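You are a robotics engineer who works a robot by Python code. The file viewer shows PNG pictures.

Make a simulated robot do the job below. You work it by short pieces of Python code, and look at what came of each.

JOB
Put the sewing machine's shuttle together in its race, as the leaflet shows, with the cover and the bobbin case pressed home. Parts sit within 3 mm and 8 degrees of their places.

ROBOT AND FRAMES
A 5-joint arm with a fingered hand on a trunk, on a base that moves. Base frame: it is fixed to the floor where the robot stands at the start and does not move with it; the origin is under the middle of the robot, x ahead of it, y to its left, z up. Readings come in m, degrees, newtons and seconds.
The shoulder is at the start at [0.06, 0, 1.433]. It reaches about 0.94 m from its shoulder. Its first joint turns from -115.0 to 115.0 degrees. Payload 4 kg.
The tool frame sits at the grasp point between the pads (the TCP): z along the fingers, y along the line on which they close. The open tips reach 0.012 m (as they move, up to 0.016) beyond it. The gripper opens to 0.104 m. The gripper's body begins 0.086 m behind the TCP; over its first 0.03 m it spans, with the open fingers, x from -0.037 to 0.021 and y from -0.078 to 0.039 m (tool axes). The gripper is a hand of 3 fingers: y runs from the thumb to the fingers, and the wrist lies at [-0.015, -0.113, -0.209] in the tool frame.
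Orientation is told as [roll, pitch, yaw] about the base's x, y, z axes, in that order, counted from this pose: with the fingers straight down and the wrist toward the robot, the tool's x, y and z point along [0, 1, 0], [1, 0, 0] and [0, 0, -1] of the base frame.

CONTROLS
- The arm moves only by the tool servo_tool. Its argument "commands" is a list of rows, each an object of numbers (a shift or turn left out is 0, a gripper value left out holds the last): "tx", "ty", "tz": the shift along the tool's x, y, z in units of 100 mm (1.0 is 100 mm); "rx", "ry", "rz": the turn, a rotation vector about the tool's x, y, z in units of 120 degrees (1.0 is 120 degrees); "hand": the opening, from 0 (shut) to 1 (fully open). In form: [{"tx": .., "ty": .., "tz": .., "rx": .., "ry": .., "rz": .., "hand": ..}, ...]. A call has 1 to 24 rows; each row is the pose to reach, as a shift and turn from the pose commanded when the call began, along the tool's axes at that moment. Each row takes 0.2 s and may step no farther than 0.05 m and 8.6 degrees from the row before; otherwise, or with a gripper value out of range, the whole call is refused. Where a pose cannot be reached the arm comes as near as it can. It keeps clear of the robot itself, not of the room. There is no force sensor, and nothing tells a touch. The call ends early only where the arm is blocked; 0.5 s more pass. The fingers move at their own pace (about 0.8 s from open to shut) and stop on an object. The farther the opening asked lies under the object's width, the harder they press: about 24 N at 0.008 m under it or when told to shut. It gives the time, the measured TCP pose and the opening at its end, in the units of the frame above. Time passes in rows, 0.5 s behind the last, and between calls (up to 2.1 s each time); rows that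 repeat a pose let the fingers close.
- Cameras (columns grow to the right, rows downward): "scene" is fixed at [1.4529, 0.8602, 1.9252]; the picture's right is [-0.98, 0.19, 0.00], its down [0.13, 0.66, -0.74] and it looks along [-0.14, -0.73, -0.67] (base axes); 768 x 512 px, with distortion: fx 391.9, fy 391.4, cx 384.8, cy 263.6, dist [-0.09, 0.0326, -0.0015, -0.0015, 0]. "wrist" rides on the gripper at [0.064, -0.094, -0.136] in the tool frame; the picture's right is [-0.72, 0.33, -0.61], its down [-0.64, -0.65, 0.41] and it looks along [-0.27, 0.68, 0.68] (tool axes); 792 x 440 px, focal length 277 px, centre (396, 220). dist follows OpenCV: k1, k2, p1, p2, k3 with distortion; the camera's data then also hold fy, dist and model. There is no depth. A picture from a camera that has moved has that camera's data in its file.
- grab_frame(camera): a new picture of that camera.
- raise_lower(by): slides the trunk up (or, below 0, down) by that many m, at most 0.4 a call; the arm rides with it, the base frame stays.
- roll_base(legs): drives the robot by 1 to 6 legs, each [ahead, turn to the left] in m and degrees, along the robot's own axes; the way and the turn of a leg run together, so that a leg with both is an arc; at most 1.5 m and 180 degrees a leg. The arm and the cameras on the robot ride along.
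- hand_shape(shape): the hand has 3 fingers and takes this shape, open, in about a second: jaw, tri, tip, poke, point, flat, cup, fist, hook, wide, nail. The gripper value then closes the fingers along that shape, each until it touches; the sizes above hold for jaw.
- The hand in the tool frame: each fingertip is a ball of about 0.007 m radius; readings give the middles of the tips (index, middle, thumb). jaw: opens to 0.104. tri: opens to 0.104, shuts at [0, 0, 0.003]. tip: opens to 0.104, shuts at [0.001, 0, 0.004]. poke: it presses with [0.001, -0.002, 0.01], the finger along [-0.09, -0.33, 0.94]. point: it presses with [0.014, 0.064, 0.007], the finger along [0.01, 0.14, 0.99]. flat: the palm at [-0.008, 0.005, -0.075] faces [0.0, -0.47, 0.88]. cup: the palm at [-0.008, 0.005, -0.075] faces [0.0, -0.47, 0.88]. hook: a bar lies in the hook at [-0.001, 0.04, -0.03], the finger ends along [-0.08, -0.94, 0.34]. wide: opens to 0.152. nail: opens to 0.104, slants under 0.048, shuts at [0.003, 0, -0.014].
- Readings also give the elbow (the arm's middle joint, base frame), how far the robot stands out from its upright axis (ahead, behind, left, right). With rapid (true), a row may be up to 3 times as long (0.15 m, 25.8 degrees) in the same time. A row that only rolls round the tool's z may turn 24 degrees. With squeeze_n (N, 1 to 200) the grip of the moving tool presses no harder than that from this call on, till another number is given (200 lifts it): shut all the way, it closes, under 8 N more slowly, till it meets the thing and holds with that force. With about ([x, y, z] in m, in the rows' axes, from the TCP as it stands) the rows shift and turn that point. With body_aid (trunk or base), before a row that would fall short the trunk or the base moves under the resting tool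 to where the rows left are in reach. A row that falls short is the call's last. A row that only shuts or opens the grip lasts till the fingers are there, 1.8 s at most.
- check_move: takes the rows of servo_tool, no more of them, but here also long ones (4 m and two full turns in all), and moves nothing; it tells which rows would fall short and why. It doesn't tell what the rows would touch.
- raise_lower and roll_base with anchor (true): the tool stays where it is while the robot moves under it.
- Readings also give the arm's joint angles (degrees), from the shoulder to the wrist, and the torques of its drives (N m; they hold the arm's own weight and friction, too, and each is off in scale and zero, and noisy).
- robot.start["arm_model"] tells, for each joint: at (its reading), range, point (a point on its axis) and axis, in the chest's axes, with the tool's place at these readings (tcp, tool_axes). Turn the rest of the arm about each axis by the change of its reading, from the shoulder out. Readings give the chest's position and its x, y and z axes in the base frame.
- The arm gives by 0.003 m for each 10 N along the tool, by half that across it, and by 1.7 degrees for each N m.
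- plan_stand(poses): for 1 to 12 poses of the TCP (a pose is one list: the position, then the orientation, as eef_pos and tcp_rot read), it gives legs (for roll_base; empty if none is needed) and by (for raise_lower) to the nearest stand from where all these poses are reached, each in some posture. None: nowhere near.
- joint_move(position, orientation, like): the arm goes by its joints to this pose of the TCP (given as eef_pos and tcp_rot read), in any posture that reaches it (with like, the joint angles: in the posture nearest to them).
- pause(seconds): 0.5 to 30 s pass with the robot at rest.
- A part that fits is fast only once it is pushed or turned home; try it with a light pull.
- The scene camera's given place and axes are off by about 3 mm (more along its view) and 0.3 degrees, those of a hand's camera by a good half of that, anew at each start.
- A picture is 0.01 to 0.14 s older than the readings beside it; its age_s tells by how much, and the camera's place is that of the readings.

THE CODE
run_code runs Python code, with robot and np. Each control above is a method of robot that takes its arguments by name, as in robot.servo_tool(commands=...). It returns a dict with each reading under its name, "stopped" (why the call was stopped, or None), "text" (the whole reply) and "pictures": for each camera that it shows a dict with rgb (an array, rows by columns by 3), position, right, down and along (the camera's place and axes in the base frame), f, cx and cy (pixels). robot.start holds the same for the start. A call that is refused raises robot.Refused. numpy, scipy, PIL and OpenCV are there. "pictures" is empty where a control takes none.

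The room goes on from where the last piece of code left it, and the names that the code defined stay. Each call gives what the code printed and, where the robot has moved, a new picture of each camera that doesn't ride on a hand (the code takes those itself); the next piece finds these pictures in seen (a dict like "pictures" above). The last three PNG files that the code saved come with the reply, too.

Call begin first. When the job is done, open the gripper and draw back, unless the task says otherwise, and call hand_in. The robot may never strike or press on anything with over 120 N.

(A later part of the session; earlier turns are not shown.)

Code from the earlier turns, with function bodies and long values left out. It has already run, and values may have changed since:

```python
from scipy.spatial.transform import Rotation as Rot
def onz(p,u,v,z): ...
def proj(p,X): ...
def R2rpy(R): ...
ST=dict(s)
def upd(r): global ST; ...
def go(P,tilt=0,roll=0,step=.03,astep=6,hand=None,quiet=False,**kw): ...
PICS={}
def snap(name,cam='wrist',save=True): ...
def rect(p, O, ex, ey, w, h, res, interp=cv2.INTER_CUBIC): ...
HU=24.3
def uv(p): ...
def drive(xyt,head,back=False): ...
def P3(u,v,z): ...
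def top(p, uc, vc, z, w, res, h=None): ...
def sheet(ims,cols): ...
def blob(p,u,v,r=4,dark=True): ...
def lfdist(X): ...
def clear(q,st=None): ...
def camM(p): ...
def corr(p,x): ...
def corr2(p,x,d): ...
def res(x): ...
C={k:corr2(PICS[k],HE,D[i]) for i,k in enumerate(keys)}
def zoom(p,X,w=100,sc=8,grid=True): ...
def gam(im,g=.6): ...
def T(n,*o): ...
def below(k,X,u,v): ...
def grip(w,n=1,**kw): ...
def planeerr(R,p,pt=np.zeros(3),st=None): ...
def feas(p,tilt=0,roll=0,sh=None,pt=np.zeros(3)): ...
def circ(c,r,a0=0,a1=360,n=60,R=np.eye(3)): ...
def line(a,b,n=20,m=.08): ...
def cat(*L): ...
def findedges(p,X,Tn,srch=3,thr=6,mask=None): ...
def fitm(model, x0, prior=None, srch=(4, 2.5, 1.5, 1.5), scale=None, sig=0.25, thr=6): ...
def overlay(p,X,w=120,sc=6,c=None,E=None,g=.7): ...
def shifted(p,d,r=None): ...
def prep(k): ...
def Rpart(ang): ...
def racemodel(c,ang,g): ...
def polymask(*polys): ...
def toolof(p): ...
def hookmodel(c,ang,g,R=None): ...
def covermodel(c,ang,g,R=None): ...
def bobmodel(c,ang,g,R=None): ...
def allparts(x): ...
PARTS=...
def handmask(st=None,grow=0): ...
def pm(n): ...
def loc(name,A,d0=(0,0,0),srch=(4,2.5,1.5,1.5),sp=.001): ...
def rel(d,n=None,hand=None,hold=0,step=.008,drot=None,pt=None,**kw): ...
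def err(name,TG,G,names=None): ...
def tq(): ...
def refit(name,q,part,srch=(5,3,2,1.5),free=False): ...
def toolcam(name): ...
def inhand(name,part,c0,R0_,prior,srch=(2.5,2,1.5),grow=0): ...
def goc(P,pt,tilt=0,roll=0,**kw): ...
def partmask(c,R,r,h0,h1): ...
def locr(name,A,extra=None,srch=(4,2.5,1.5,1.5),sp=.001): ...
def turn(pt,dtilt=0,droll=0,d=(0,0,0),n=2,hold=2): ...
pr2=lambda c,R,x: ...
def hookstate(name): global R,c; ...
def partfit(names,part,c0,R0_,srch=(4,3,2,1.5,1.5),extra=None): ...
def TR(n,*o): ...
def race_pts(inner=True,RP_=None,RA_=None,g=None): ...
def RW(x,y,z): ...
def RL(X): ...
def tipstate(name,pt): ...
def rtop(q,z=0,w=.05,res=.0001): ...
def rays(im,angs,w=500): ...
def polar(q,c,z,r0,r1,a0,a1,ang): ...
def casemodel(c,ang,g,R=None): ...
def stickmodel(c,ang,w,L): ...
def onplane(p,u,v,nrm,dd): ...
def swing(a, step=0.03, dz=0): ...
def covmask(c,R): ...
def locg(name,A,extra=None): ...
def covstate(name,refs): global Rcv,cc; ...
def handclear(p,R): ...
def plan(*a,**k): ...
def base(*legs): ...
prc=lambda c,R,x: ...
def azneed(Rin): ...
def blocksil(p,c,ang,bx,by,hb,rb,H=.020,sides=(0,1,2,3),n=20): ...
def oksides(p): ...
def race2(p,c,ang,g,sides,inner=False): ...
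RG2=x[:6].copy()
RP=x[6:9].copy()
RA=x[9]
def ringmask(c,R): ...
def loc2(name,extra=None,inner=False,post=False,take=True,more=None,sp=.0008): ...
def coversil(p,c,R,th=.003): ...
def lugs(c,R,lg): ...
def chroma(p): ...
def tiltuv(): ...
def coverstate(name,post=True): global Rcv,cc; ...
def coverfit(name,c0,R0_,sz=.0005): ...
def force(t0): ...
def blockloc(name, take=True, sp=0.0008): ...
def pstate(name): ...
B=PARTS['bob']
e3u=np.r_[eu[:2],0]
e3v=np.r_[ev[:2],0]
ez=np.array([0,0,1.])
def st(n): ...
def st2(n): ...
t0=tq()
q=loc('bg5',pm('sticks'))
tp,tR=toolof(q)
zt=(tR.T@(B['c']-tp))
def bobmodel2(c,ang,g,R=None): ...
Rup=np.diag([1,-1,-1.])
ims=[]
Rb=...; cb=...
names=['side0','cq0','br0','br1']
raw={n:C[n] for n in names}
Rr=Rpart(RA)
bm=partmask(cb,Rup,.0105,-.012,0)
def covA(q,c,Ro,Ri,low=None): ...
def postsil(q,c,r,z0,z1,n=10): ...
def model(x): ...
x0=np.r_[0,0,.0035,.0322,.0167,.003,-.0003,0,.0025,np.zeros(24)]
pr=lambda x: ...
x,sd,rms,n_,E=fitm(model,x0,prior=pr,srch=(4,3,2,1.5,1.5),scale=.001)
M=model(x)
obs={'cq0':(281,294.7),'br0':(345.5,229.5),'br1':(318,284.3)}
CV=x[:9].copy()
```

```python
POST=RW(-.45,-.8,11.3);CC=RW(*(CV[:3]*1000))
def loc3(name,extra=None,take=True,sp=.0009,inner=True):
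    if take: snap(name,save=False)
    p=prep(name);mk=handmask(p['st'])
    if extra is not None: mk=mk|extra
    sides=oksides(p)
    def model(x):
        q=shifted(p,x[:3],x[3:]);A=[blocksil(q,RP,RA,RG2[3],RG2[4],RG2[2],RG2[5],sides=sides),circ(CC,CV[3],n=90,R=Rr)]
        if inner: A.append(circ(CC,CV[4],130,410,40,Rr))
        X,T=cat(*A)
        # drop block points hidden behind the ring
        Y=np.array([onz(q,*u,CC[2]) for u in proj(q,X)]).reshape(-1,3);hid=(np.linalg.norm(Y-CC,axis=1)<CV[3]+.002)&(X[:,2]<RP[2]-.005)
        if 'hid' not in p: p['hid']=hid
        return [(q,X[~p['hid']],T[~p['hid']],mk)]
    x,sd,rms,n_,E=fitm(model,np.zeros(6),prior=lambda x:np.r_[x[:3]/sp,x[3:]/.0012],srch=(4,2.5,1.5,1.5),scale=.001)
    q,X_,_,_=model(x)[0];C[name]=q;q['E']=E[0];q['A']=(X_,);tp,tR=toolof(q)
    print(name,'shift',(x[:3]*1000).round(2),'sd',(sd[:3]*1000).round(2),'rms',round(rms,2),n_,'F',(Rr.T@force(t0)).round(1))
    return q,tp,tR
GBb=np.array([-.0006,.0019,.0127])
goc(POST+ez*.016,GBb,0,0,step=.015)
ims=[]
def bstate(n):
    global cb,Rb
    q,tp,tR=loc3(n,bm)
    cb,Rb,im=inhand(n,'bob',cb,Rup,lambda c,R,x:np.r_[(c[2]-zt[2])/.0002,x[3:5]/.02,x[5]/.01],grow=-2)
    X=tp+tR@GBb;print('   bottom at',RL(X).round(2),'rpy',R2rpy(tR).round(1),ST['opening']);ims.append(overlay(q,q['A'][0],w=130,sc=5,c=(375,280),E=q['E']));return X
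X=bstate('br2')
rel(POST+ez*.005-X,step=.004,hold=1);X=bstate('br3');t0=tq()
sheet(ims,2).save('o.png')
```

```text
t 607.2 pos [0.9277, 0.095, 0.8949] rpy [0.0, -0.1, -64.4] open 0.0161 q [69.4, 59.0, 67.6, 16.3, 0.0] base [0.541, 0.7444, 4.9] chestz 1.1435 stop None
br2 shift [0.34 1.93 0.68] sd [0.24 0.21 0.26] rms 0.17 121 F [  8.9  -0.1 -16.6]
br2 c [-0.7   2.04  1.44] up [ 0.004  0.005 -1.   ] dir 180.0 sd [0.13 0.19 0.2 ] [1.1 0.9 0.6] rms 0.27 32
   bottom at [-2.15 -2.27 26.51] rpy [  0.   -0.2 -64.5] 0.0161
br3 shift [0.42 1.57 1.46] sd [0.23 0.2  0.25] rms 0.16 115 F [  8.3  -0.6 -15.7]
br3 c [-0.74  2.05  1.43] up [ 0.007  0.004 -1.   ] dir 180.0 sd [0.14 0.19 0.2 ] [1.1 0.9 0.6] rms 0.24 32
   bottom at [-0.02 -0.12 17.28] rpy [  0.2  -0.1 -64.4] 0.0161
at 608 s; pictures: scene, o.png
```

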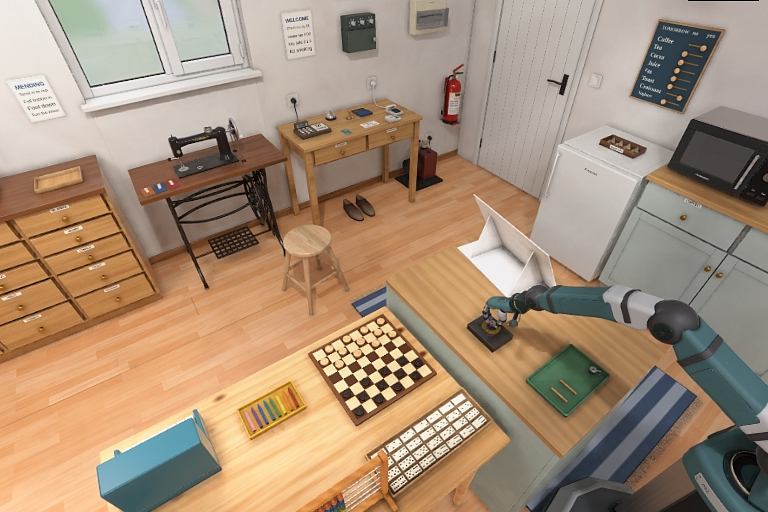

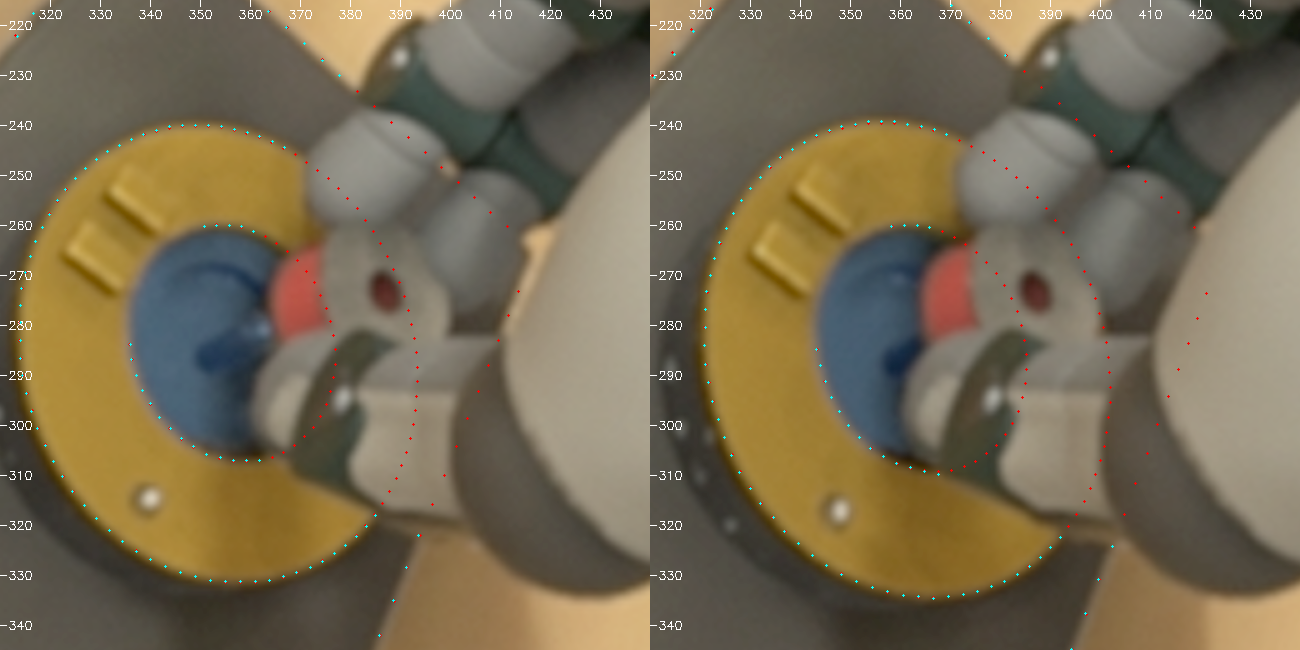

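```python
GBb=np.array([-.0007,.0020,.0127]);ims=[]
def stepto(h,X,g=.7):
    d=RW(-.45,-.8,h)-X;d[:2]*=g;rel(d,step=.002,hold=1)
stepto(12.5,X);X=bstate('br4')
for k in range(3):
    if np.linalg.norm((X-POST)[:2])<.0007: break
    stepto(12.3,X);X=bstate('br4_%d'%k)
stepto(9,X);X=bstate('br5')
sheet(ims[-2:],2).save('o.png')
```

```text
br4 shift [-0.35  2.77  0.68] sd [0.23 0.19 0.26] rms 0.21 107 F [ 1.   1.1 -1.3]
br4 c [-0.7   2.06  1.44] up [-0.002  0.007 -1.   ] dir -180.0 sd [0.13 0.19 0.2 ] [1.1 0.8 0.6] rms 0.23 32
   bottom at [-0.31 -0.41 11.76] rpy [  0.   -0.1 -64.4] 0.0161
br5 shift [-0.09  0.83  1.13] sd [0.22 0.19 0.24] rms 0.16 102 F [ 0.7  1.  -1.2]
br5 c [-0.73  2.03  1.45] up [-0.007  0.009 -1.   ] dir -180.0 sd [0.14 0.19 0.2 ] [1.  0.9 0.6] rms 0.22 32
   bottom at [-0.4  -0.48  9.05] rpy [  0.2  -0.1 -64.4] 0.0161
at 610 s; pictures: scene, o.png
```

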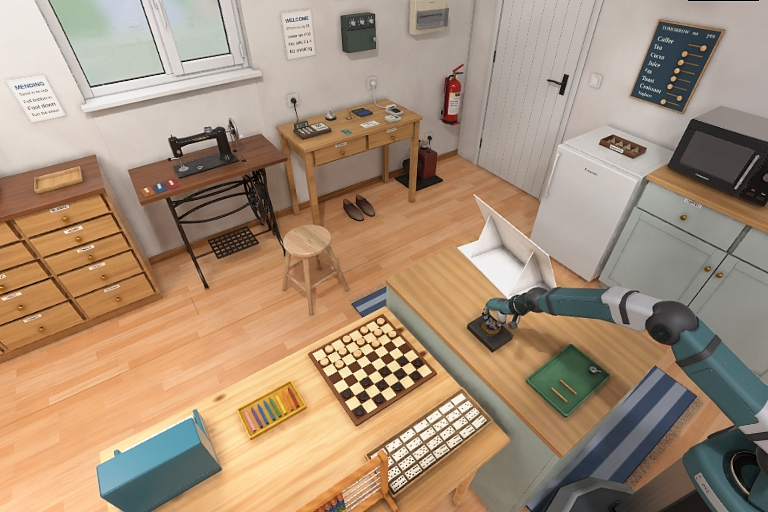

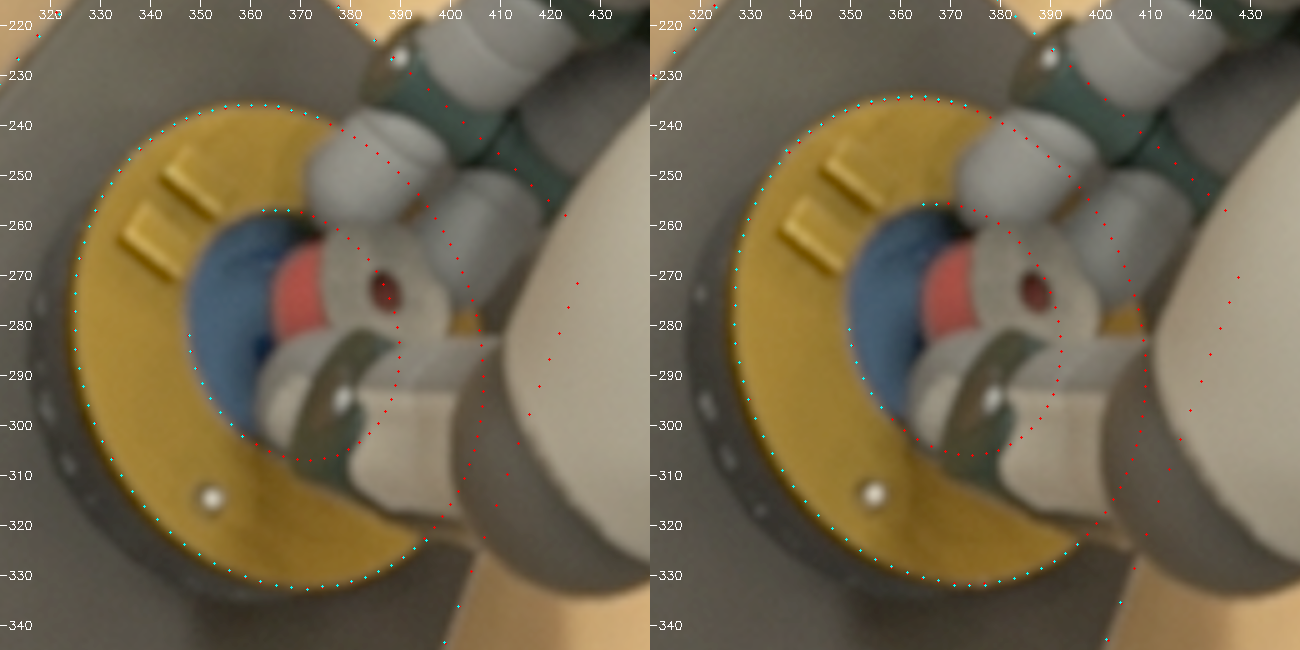

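```python
ims=[]
stepto(6.7,X,.5);X=bstate('br6')
stepto(5.0,X,.5);X=bstate('br7')
sheet(ims[-2:],2).save('o.png')
```

```text
br6 shift [-0.83  0.85  1.97] sd [0.22 0.19 0.26] rms 0.24 99 F [ 0.5  1.2 -1. ]
br6 c [-0.71  2.05  1.45] up [-0.004  0.008 -1.   ] dir -180.0 sd [0.14 0.19 0.2 ] [1.  0.9 0.6] rms 0.23 32
   bottom at [-0.46 -0.5   6.83] rpy [  0.   -0.1 -64.4] 0.0161
br7 shift [-1.12  1.96  1.27] sd [0.22 0.19 0.25] rms 0.24 97 F [ 0.4  0.8 -0.9]
br7 c [-0.71  2.07  1.45] up [-0.005  0.009 -1.   ] dir -180.0 sd [0.13 0.19 0.2 ] [1.  0.8 0.6] rms 0.21 32
   bottom at [-0.41 -0.51  5.62] rpy [  0.1  -0.1 -64.5] 0.0161
at 611 s; pictures: scene, o.png
```

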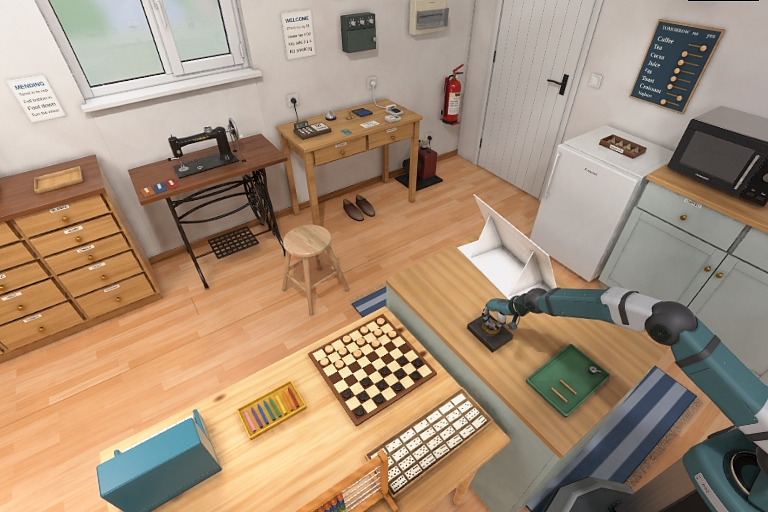

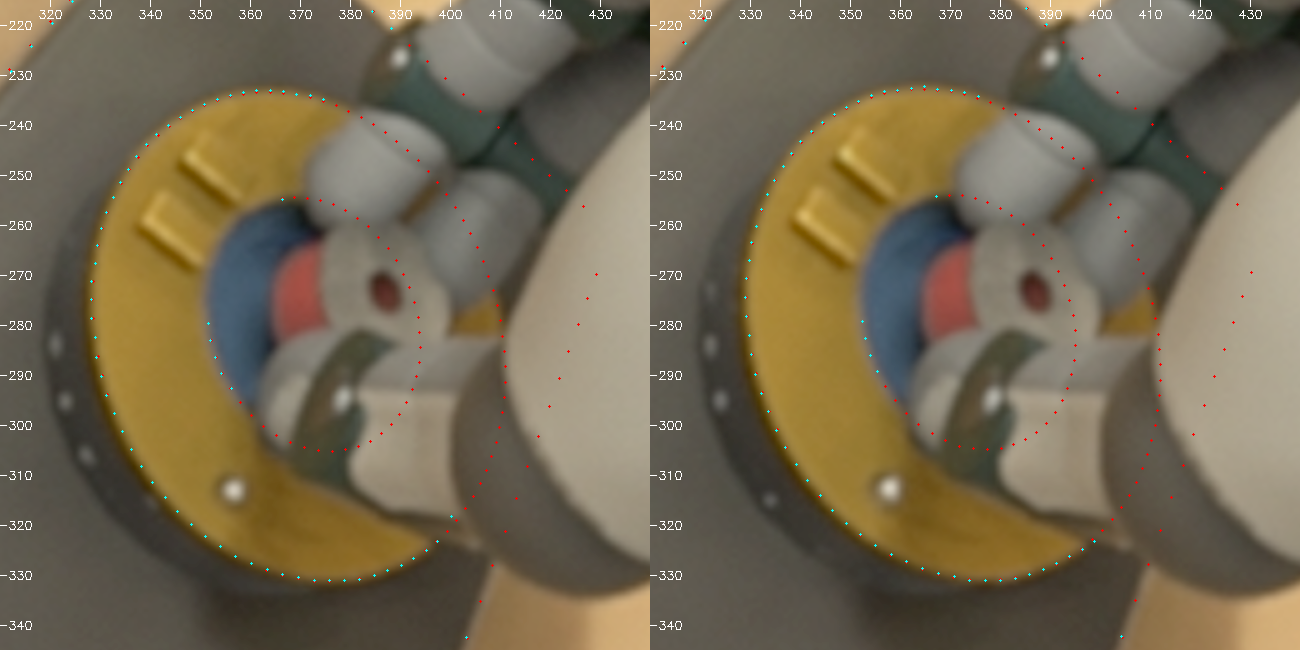

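```python
ims=[]
grip(.023,4);print(ST['opening']);q,tp,tR=loc3('br8',bm);ims.append(gam(zoom(q,(375,280),w=100,sc=7)[0],.7))
rel(ez*.025,step=.005,hold=1)
go(P3(.41,-.46,.905),5,0)
q,tp,tR=loc3('br9');ims.append(gam(zoom(q,RW(0,0,3),w=100,sc=7)[0],.7))
sheet(ims,2).save('o.png')
```

```text
0.023
br8 shift [-1.1   1.98  1.04] sd [0.22 0.19 0.26] rms 0.24 96 F [ 0.6  0.9 -1. ]
t 615.0 pos [0.907, 0.0488, 0.9062] rpy [0.1, -4.8, -67.4] open 0.0232 q [72.2, 61.7, 62.3, 14.2, 0.1] base [0.541, 0.7444, 4.9] chestz 1.1435 stop None
br9 shift [0.65 0.51 0.26] sd [0.21 0.17 0.13] rms 0.17 202 F [ 1.4  1.  -2. ]
at 615 s; pictures: scene, o.png
```

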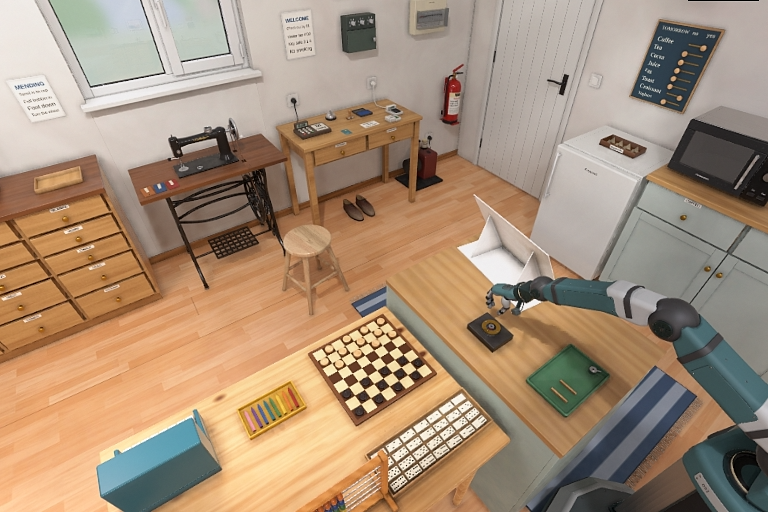

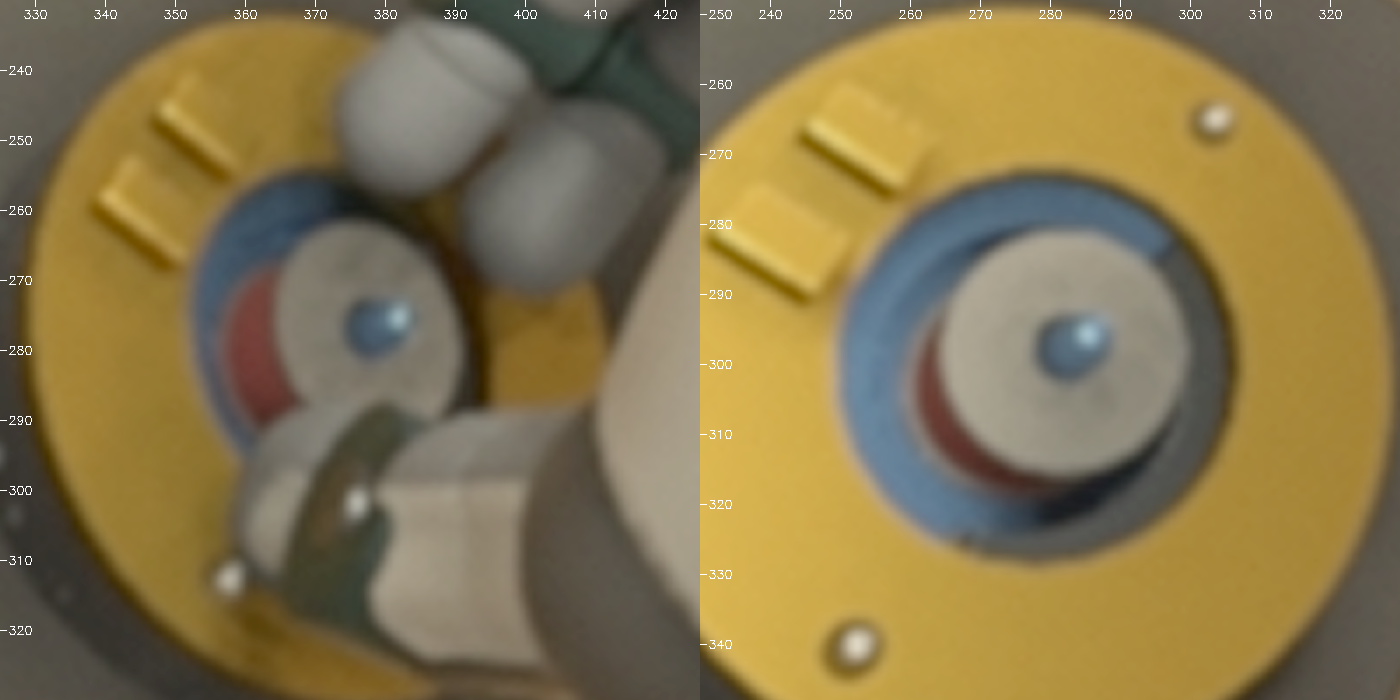

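```python
go(P3(.40,-.47,.91),25,0,quiet=True)
go(P3(.395,-.48,.895),48,0)
loc3('side1',inner=False)
go(P3(.40,-.47,.92),20,0,quiet=True)
go(P3(.41,-.505,.90),5,0)
loc3('top1')
names=['side1','br9','top1','br8']
def model(x):
    return [(C[n],*circ(RW(*x[:3]),x[3]/1000,n=50,R=Rr@Rot.from_rotvec([x[4],x[5],0]).as_matrix()),handmask(C[n]['st'])) for n in names]
x,sd,rms,n_,E=fitm(model,[-.4,-.6,6.5,10.15,0,0],srch=(3,2,1.5),scale=[1,1,1,1,.02,.02])
print('bobbin top',x[:4].round(2),np.degrees(x[4:]).round(1),sd.round(2),rms)
M=model(x)
sheet([overlay(M[0][0],M[0][1],w=130,sc=7,c=proj(M[0][0],RW(0,6,3))[0],E=E[0]),gam(rtop(C['top1'],.0072,.07,.00008),.7)],2).save('o.png')
```

```text
t 617.3 pos [0.9012, 0.0247, 0.8948] rpy [-0.2, -48.3, -68.2] open 0.0232 q [73.4, 69.2, 78.4, -52.8, -0.1] base [0.541, 0.7444, 4.9] chestz 1.1435 stop None
side1 shift [-1.12  2.01  0.13] sd [0.13 0.09 0.12] rms 0.23 121 F [ 9.1  1.  -3.2]
t 619.6 pos [0.9223, 0.0085, 0.8997] rpy [0.1, -4.4, -67.5] open 0.0232 q [72.3, 73.8, 38.9, 25.8, 0.1] base [0.541, 0.7444, 4.9] chestz 1.1435 stop None
top1 shift [-0.35 -0.78  0.21] sd [0.19 0.18 0.15] rms 0.29 154 F [ 2.8  0.6 -4.2]
bobbin top [ 0.06 -0.52  5.8  10.39] [ 0.3 -0.4] [0.05 0.04 0.05 0.03 0.01 0.01] 0.26630161313885353
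at 620 s; pictures: scene, o.png
```

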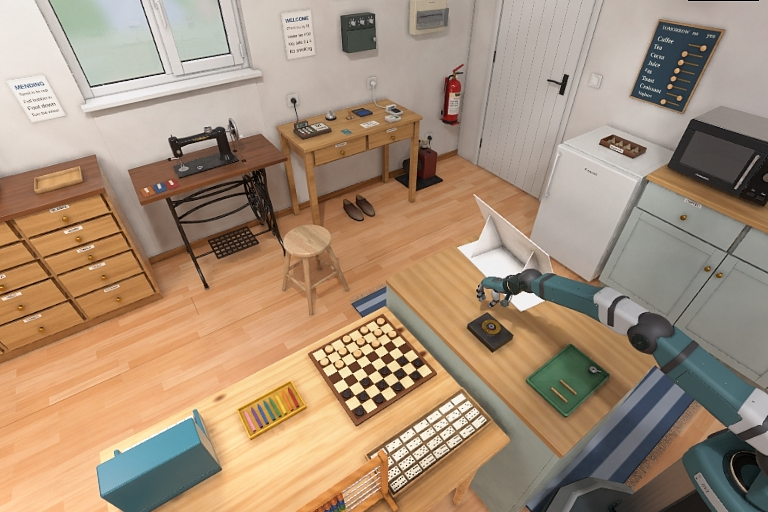

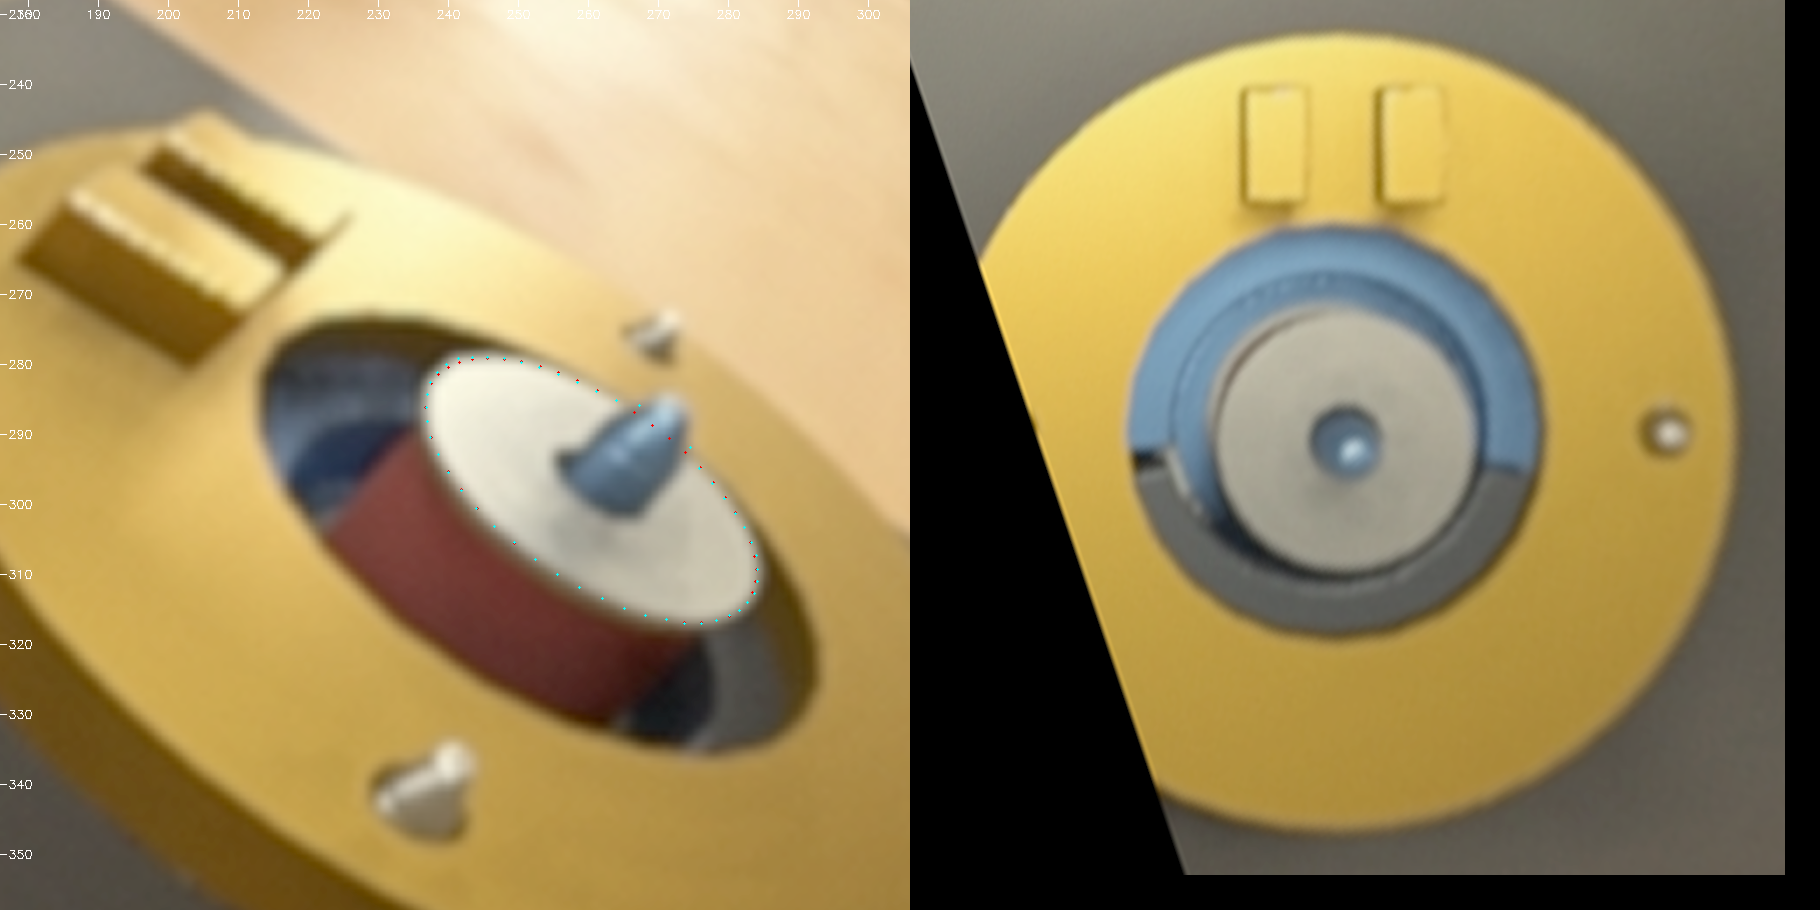

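```python
BOBC=RW(*x[:3])
go(P3(.41,-.42,.93),5,0,quiet=True)
go(P3(.30,-.20,.93),0,0,quiet=True)
go(P3(.245,-.20,.875),0,0);snap('cv0',save=False)
go(P3(.255,-.16,.875),0,0);snap('cv1',save=False)
go(P3(.24,-.20,.875),25,0);snap('cv2',save=False)
K=PARTS['case']; print(K)
for n in ('cv0','cv1','cv2'): prep(n)
sheet([gam(zoom(C[n],K['c'],w=130,sc=5)[0],.7) for n in ('cv0','cv1','cv2')],3).save('o.png')
sheet([PICS[n]['rgb'] for n in ('cv0','cv1','cv2')],2).save('f.png')
```

```text
t 623.9 pos [0.6495, 0.2162, 0.8765] rpy [0.1, -0.3, -86.4] open 0.0232 q [91.1, 37.3, 117.7, -12.2, 0.1] base [0.541, 0.7444, 4.9] chestz 1.1435 stop None
t 624.8 pos [0.6382, 0.2576, 0.8767] rpy [-0.3, 0.1, -86.8] open 0.0232 q [92.1, 33.7, 125.9, -16.4, -0.5] base [0.541, 0.7444, 4.9] chestz 1.1435 stop None
t 626.1 pos [0.6439, 0.214, 0.8754] rpy [0.3, -25.0, -87.0] open 0.0232 q [91.7, 43.6, 129.1, -54.7, 0.3] base [0.541, 0.7444, 4.9] chestz 1.1435 stop None
{'g': array([0.0121, 0.0026, 0.0019, 0.0258]), 'c': array([0.6553, 0.3131, 0.8384]), 'a': np.float64(150.56493655848152), 'm': <function casemodel at 0x7efd87bcf6a0>}
at 626 s; pictures: scene, o.png, f.png
```

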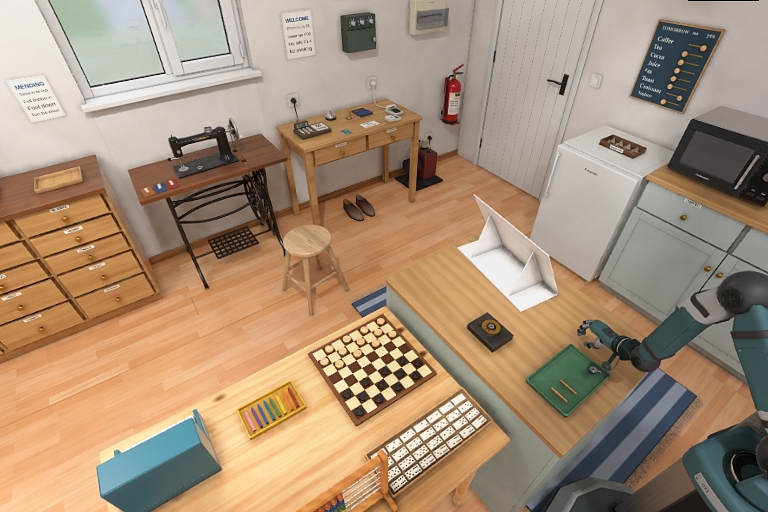

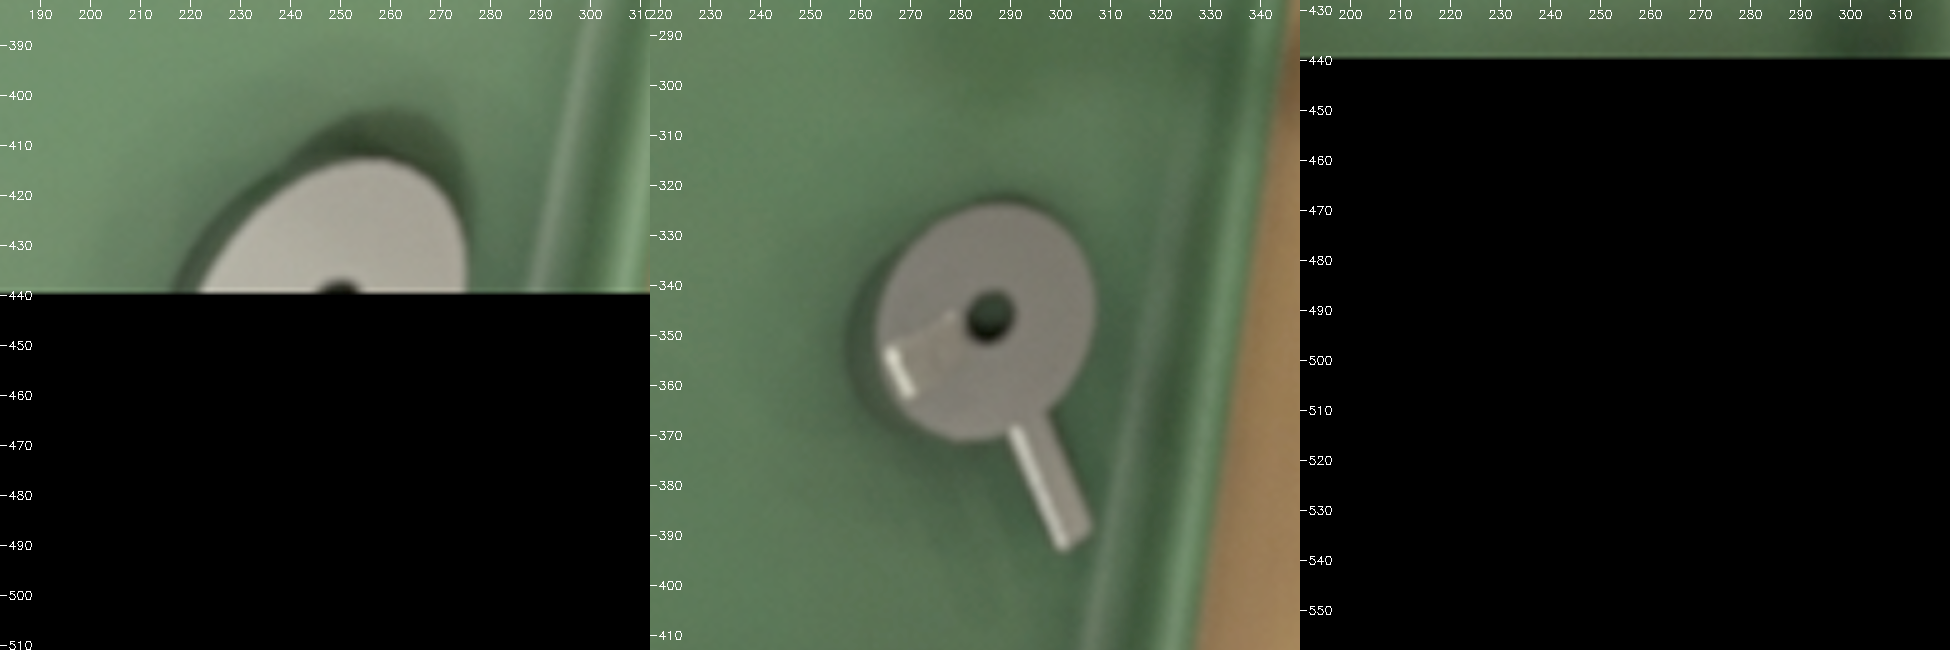

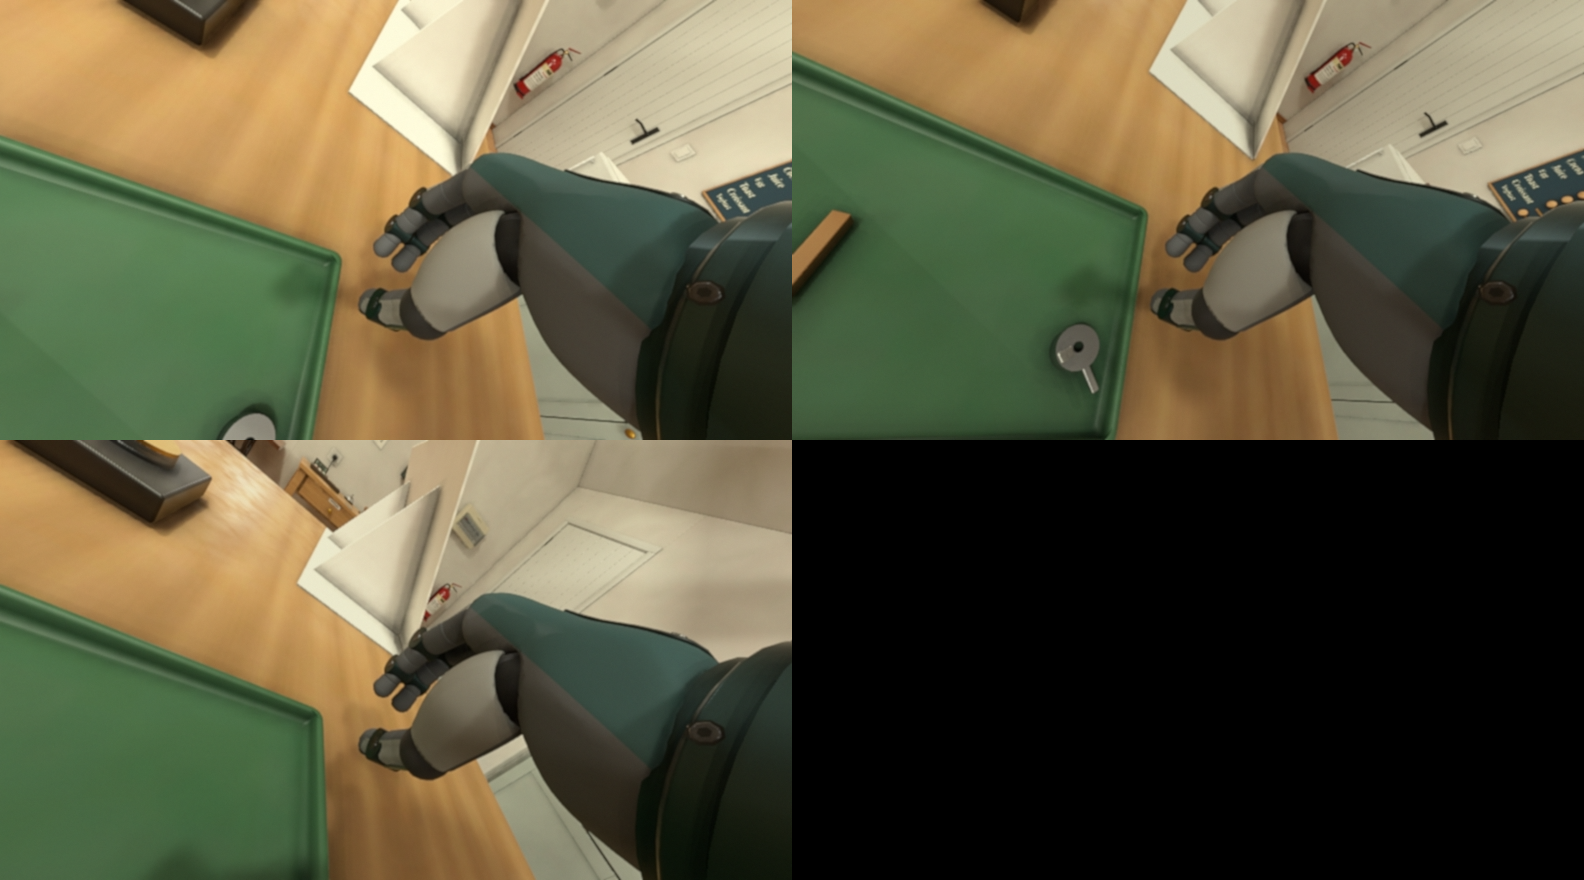

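```python
q=C['cv1'];E=refit('cv1',q,'case');print(uv(K['c']),K['a']-HU)
go(P3(.28,-.14,.90),0,0,quiet=True)
upd(robot.hand_shape(shape='tip'));grip(.034,6,squeeze_n=200);print(ST['fingertips'],ST['opening'])
GK=np.array([.0017,0,.0015])
goc(K['c']+ez*.025,GK,0,0)
e,q=err('cg0',K['c']+ez*.025,GK,['case'])
sheet([overlay(q,pm('case')[0],w=130,sc=6,E=q['E']),gam(rect(C['cv1'],P3(.255,-.16,.8384),e3u,e3v,.09,.09,.000125),.7)],2).save('o.png')
```

```text
case moved [-0.39 -1.4 ] -0.83 rms 0.21 79 [0.0001 0.0001 0.2901]
[ 0.2904 -0.1172] 125.43902199932124
[[-0.0003, 0.0246, 0.004], [-0.0095, -0.0045, -0.0476], [0.0002, -0.0252, 0.0034]] 0.0331
t 631.7 pos [0.6528, 0.3094, 0.8653] rpy [0.1, 0.1, -85.1] open 0.0331 q [89.8, 32.1, 135.1, -24.0, 0.2] base [0.541, 0.7444, 4.9] chestz 1.1435 stop None
cg0 cam shift mm [ 0.4  -0.98  0.94] sd [0.34 0.5  0.71] rms 0.22 45
  err mm [-0.23 -2.26  0.02] tool axes [-0.42  2.23 -0.02] reading-vision [-0.2  0.1  0.4] rpy [  0.18   0.06 -85.06]
at 632 s; pictures: scene, o.png
```

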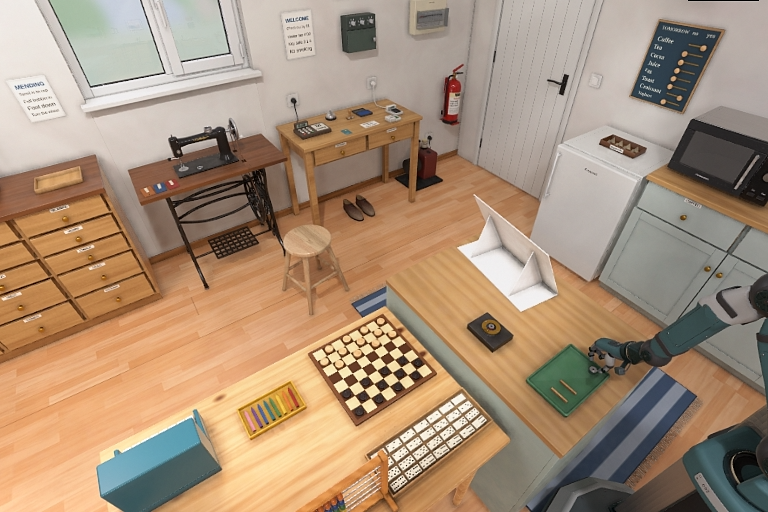

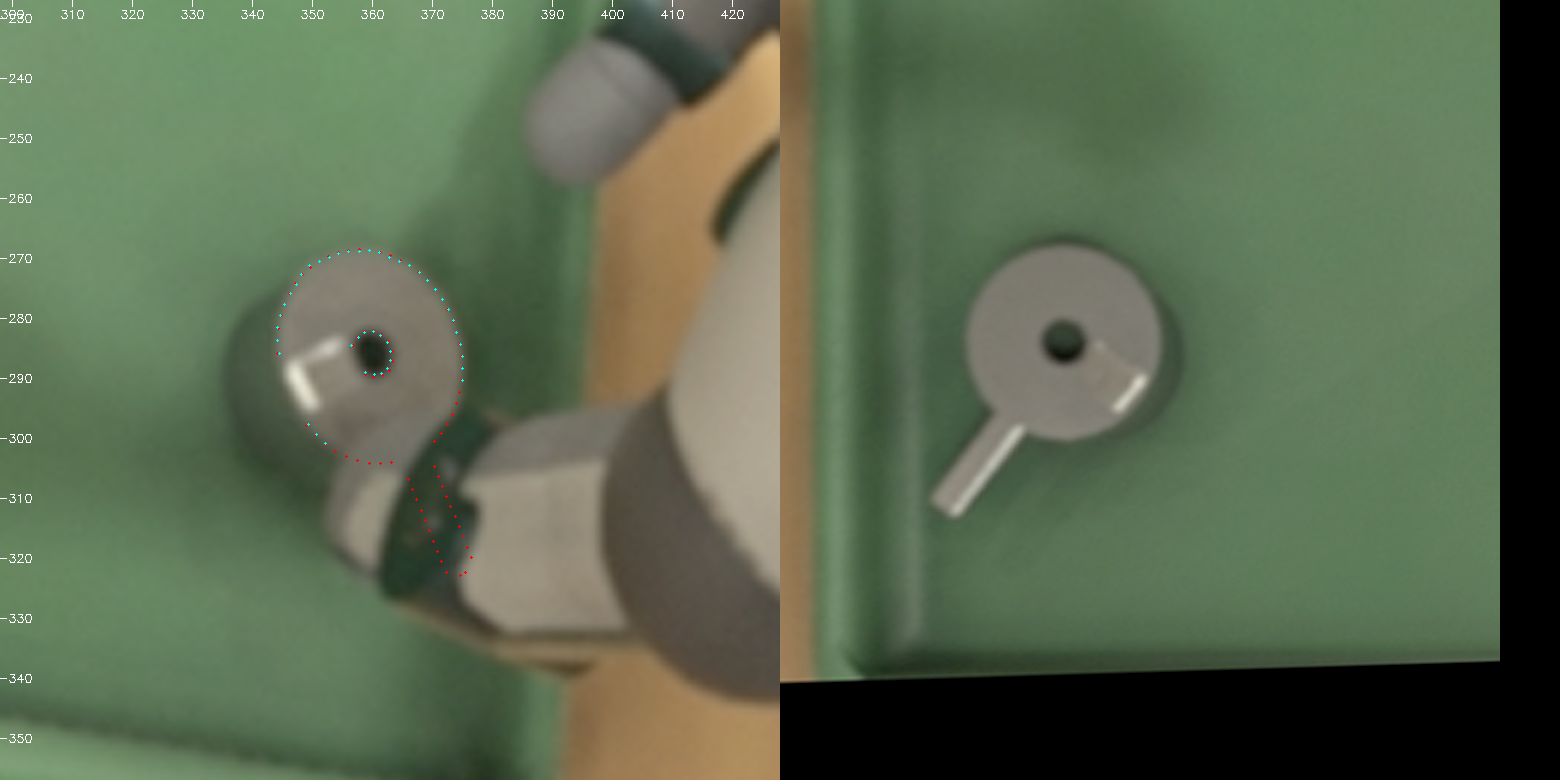

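```python
GK=np.array([.0002,0.0005,.0013])
e,q=err('cg0b',K['c']+ez*.025,GK,['case'])
rel(-e-ez*.014,step=.005,hold=1)
e,q=err('cg1',K['c']+ez*.011,GK,['case'])
rel(-e-ez*.008,step=.003,hold=1);t0=tq()
e,q=err('cg2',K['c']+ez*.003,GK,['case'])
rel(-e-ez*.003,step=.002,hold=1)
e,q=err('cg3',K['c'],GK,['case']);print(force(t0).round(1),ST['fingertips'])
sheet([overlay(C[n],pm('case')[0],w=100,sc=6,c=(380,280)) for n in ('cg1','cg2','cg3')],3).save('o.png')
```

```text
cg0b cam shift mm [ 0.4  -1.    0.94] sd [0.34 0.5  0.71] rms 0.23 45
  err mm [-1.68 -2.91  0.21] tool axes [-1.93  2.76 -0.22] reading-vision [-0.2  0.2  0.4] rpy [  0.18   0.06 -85.06]
cg1 cam shift mm [-0.27  0.71  0.13] sd [0.34 0.5  0.65] rms 0.23 49
  err mm [ 0.16  1.14 -0.36] tool axes [ 0.26 -1.12  0.36] reading-vision [-0.1 -0.2 -0.8] rpy [ -0.     0.1  -84.63]
cg2 cam shift mm [-0.33 -0.34  0.19] sd [0.32 0.45 0.57] rms 0.12 52
  err mm [-0.06  0.75  0.84] tool axes [ 0.01 -0.75 -0.84] reading-vision [-0.1 -1.2 -0.3] rpy [  0.08   0.02 -84.66]
cg3 cam shift mm [-0.22 -1.68  1.43] sd [0.33 0.45 0.58] rms 0.22 48
  err mm [-0.52 -1.   -0.51] tool axes [-0.61  0.95  0.51] reading-vision [-0.  -0.3 -0.2] rpy [ -0.     0.13 -84.7 ]
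[ 0.3 -0.7 -1.5] [[-0.0003, 0.0246, 0.004], [-0.0095, -0.0045, -0.0476], [0.0002, -0.0252, 0.0034]]
at 634 s; pictures: scene, o.png
```

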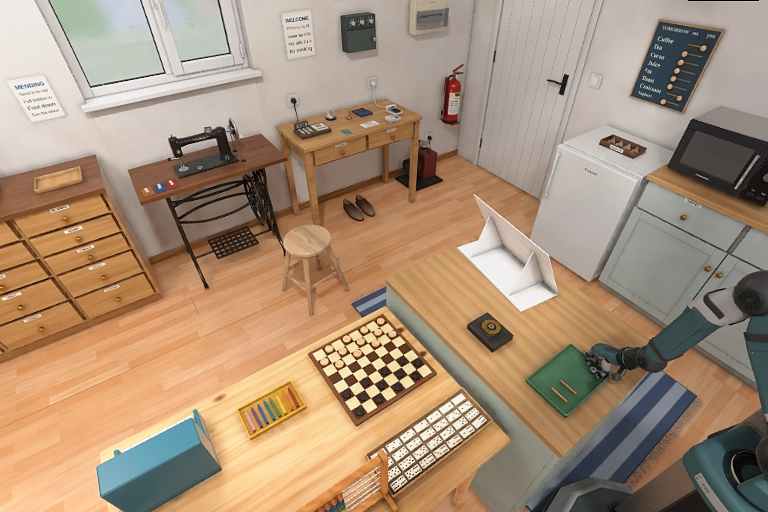

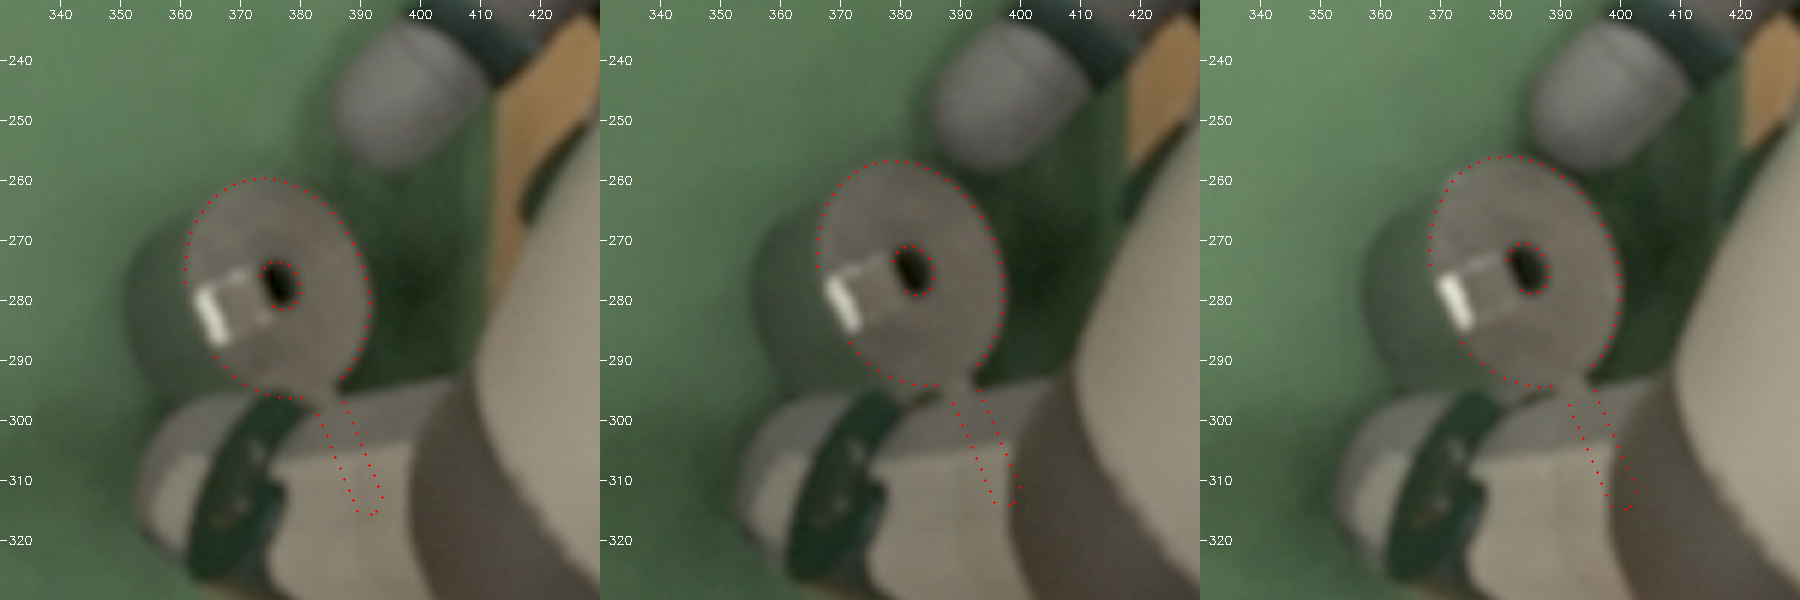

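```python
rel(-e*[1,1,0]*.8,step=.002,hold=1)
grip(.027,2,squeeze_n=5);print(ST['opening'],ST['fingertips'])
grip(.016,4,squeeze_n=5);print(ST['opening'],ST['fingertips'],force(t0).round(1))
snap('cg4',save=False)
rel(ez*.004,step=.002,hold=1);print(ST['opening'],ST['fingertips'])
snap('cg5',save=False)
sheet([gam(zoom(PICS[n],(385,275),w=90,sc=7)[0],.7) for n in ('cg3','cg4','cg5')],3).save('o.png')
```

```text
0.0279 [[0.0001, 0.0197, 0.0039], [-0.0092, -0.0043, -0.0482], [0.0002, -0.0213, 0.0034]]
0.0191 [[0.0005, 0.0161, 0.0036], [-0.0086, -0.0044, -0.0538], [-0.0003, -0.0184, 0.0029]] [ 0.6 -1.9 -3.4]
0.0191 [[0.0005, 0.0161, 0.0036], [-0.0093, -0.0023, -0.0576], [-0.0003, -0.0184, 0.0029]]
at 638 s; pictures: scene, o.png
```

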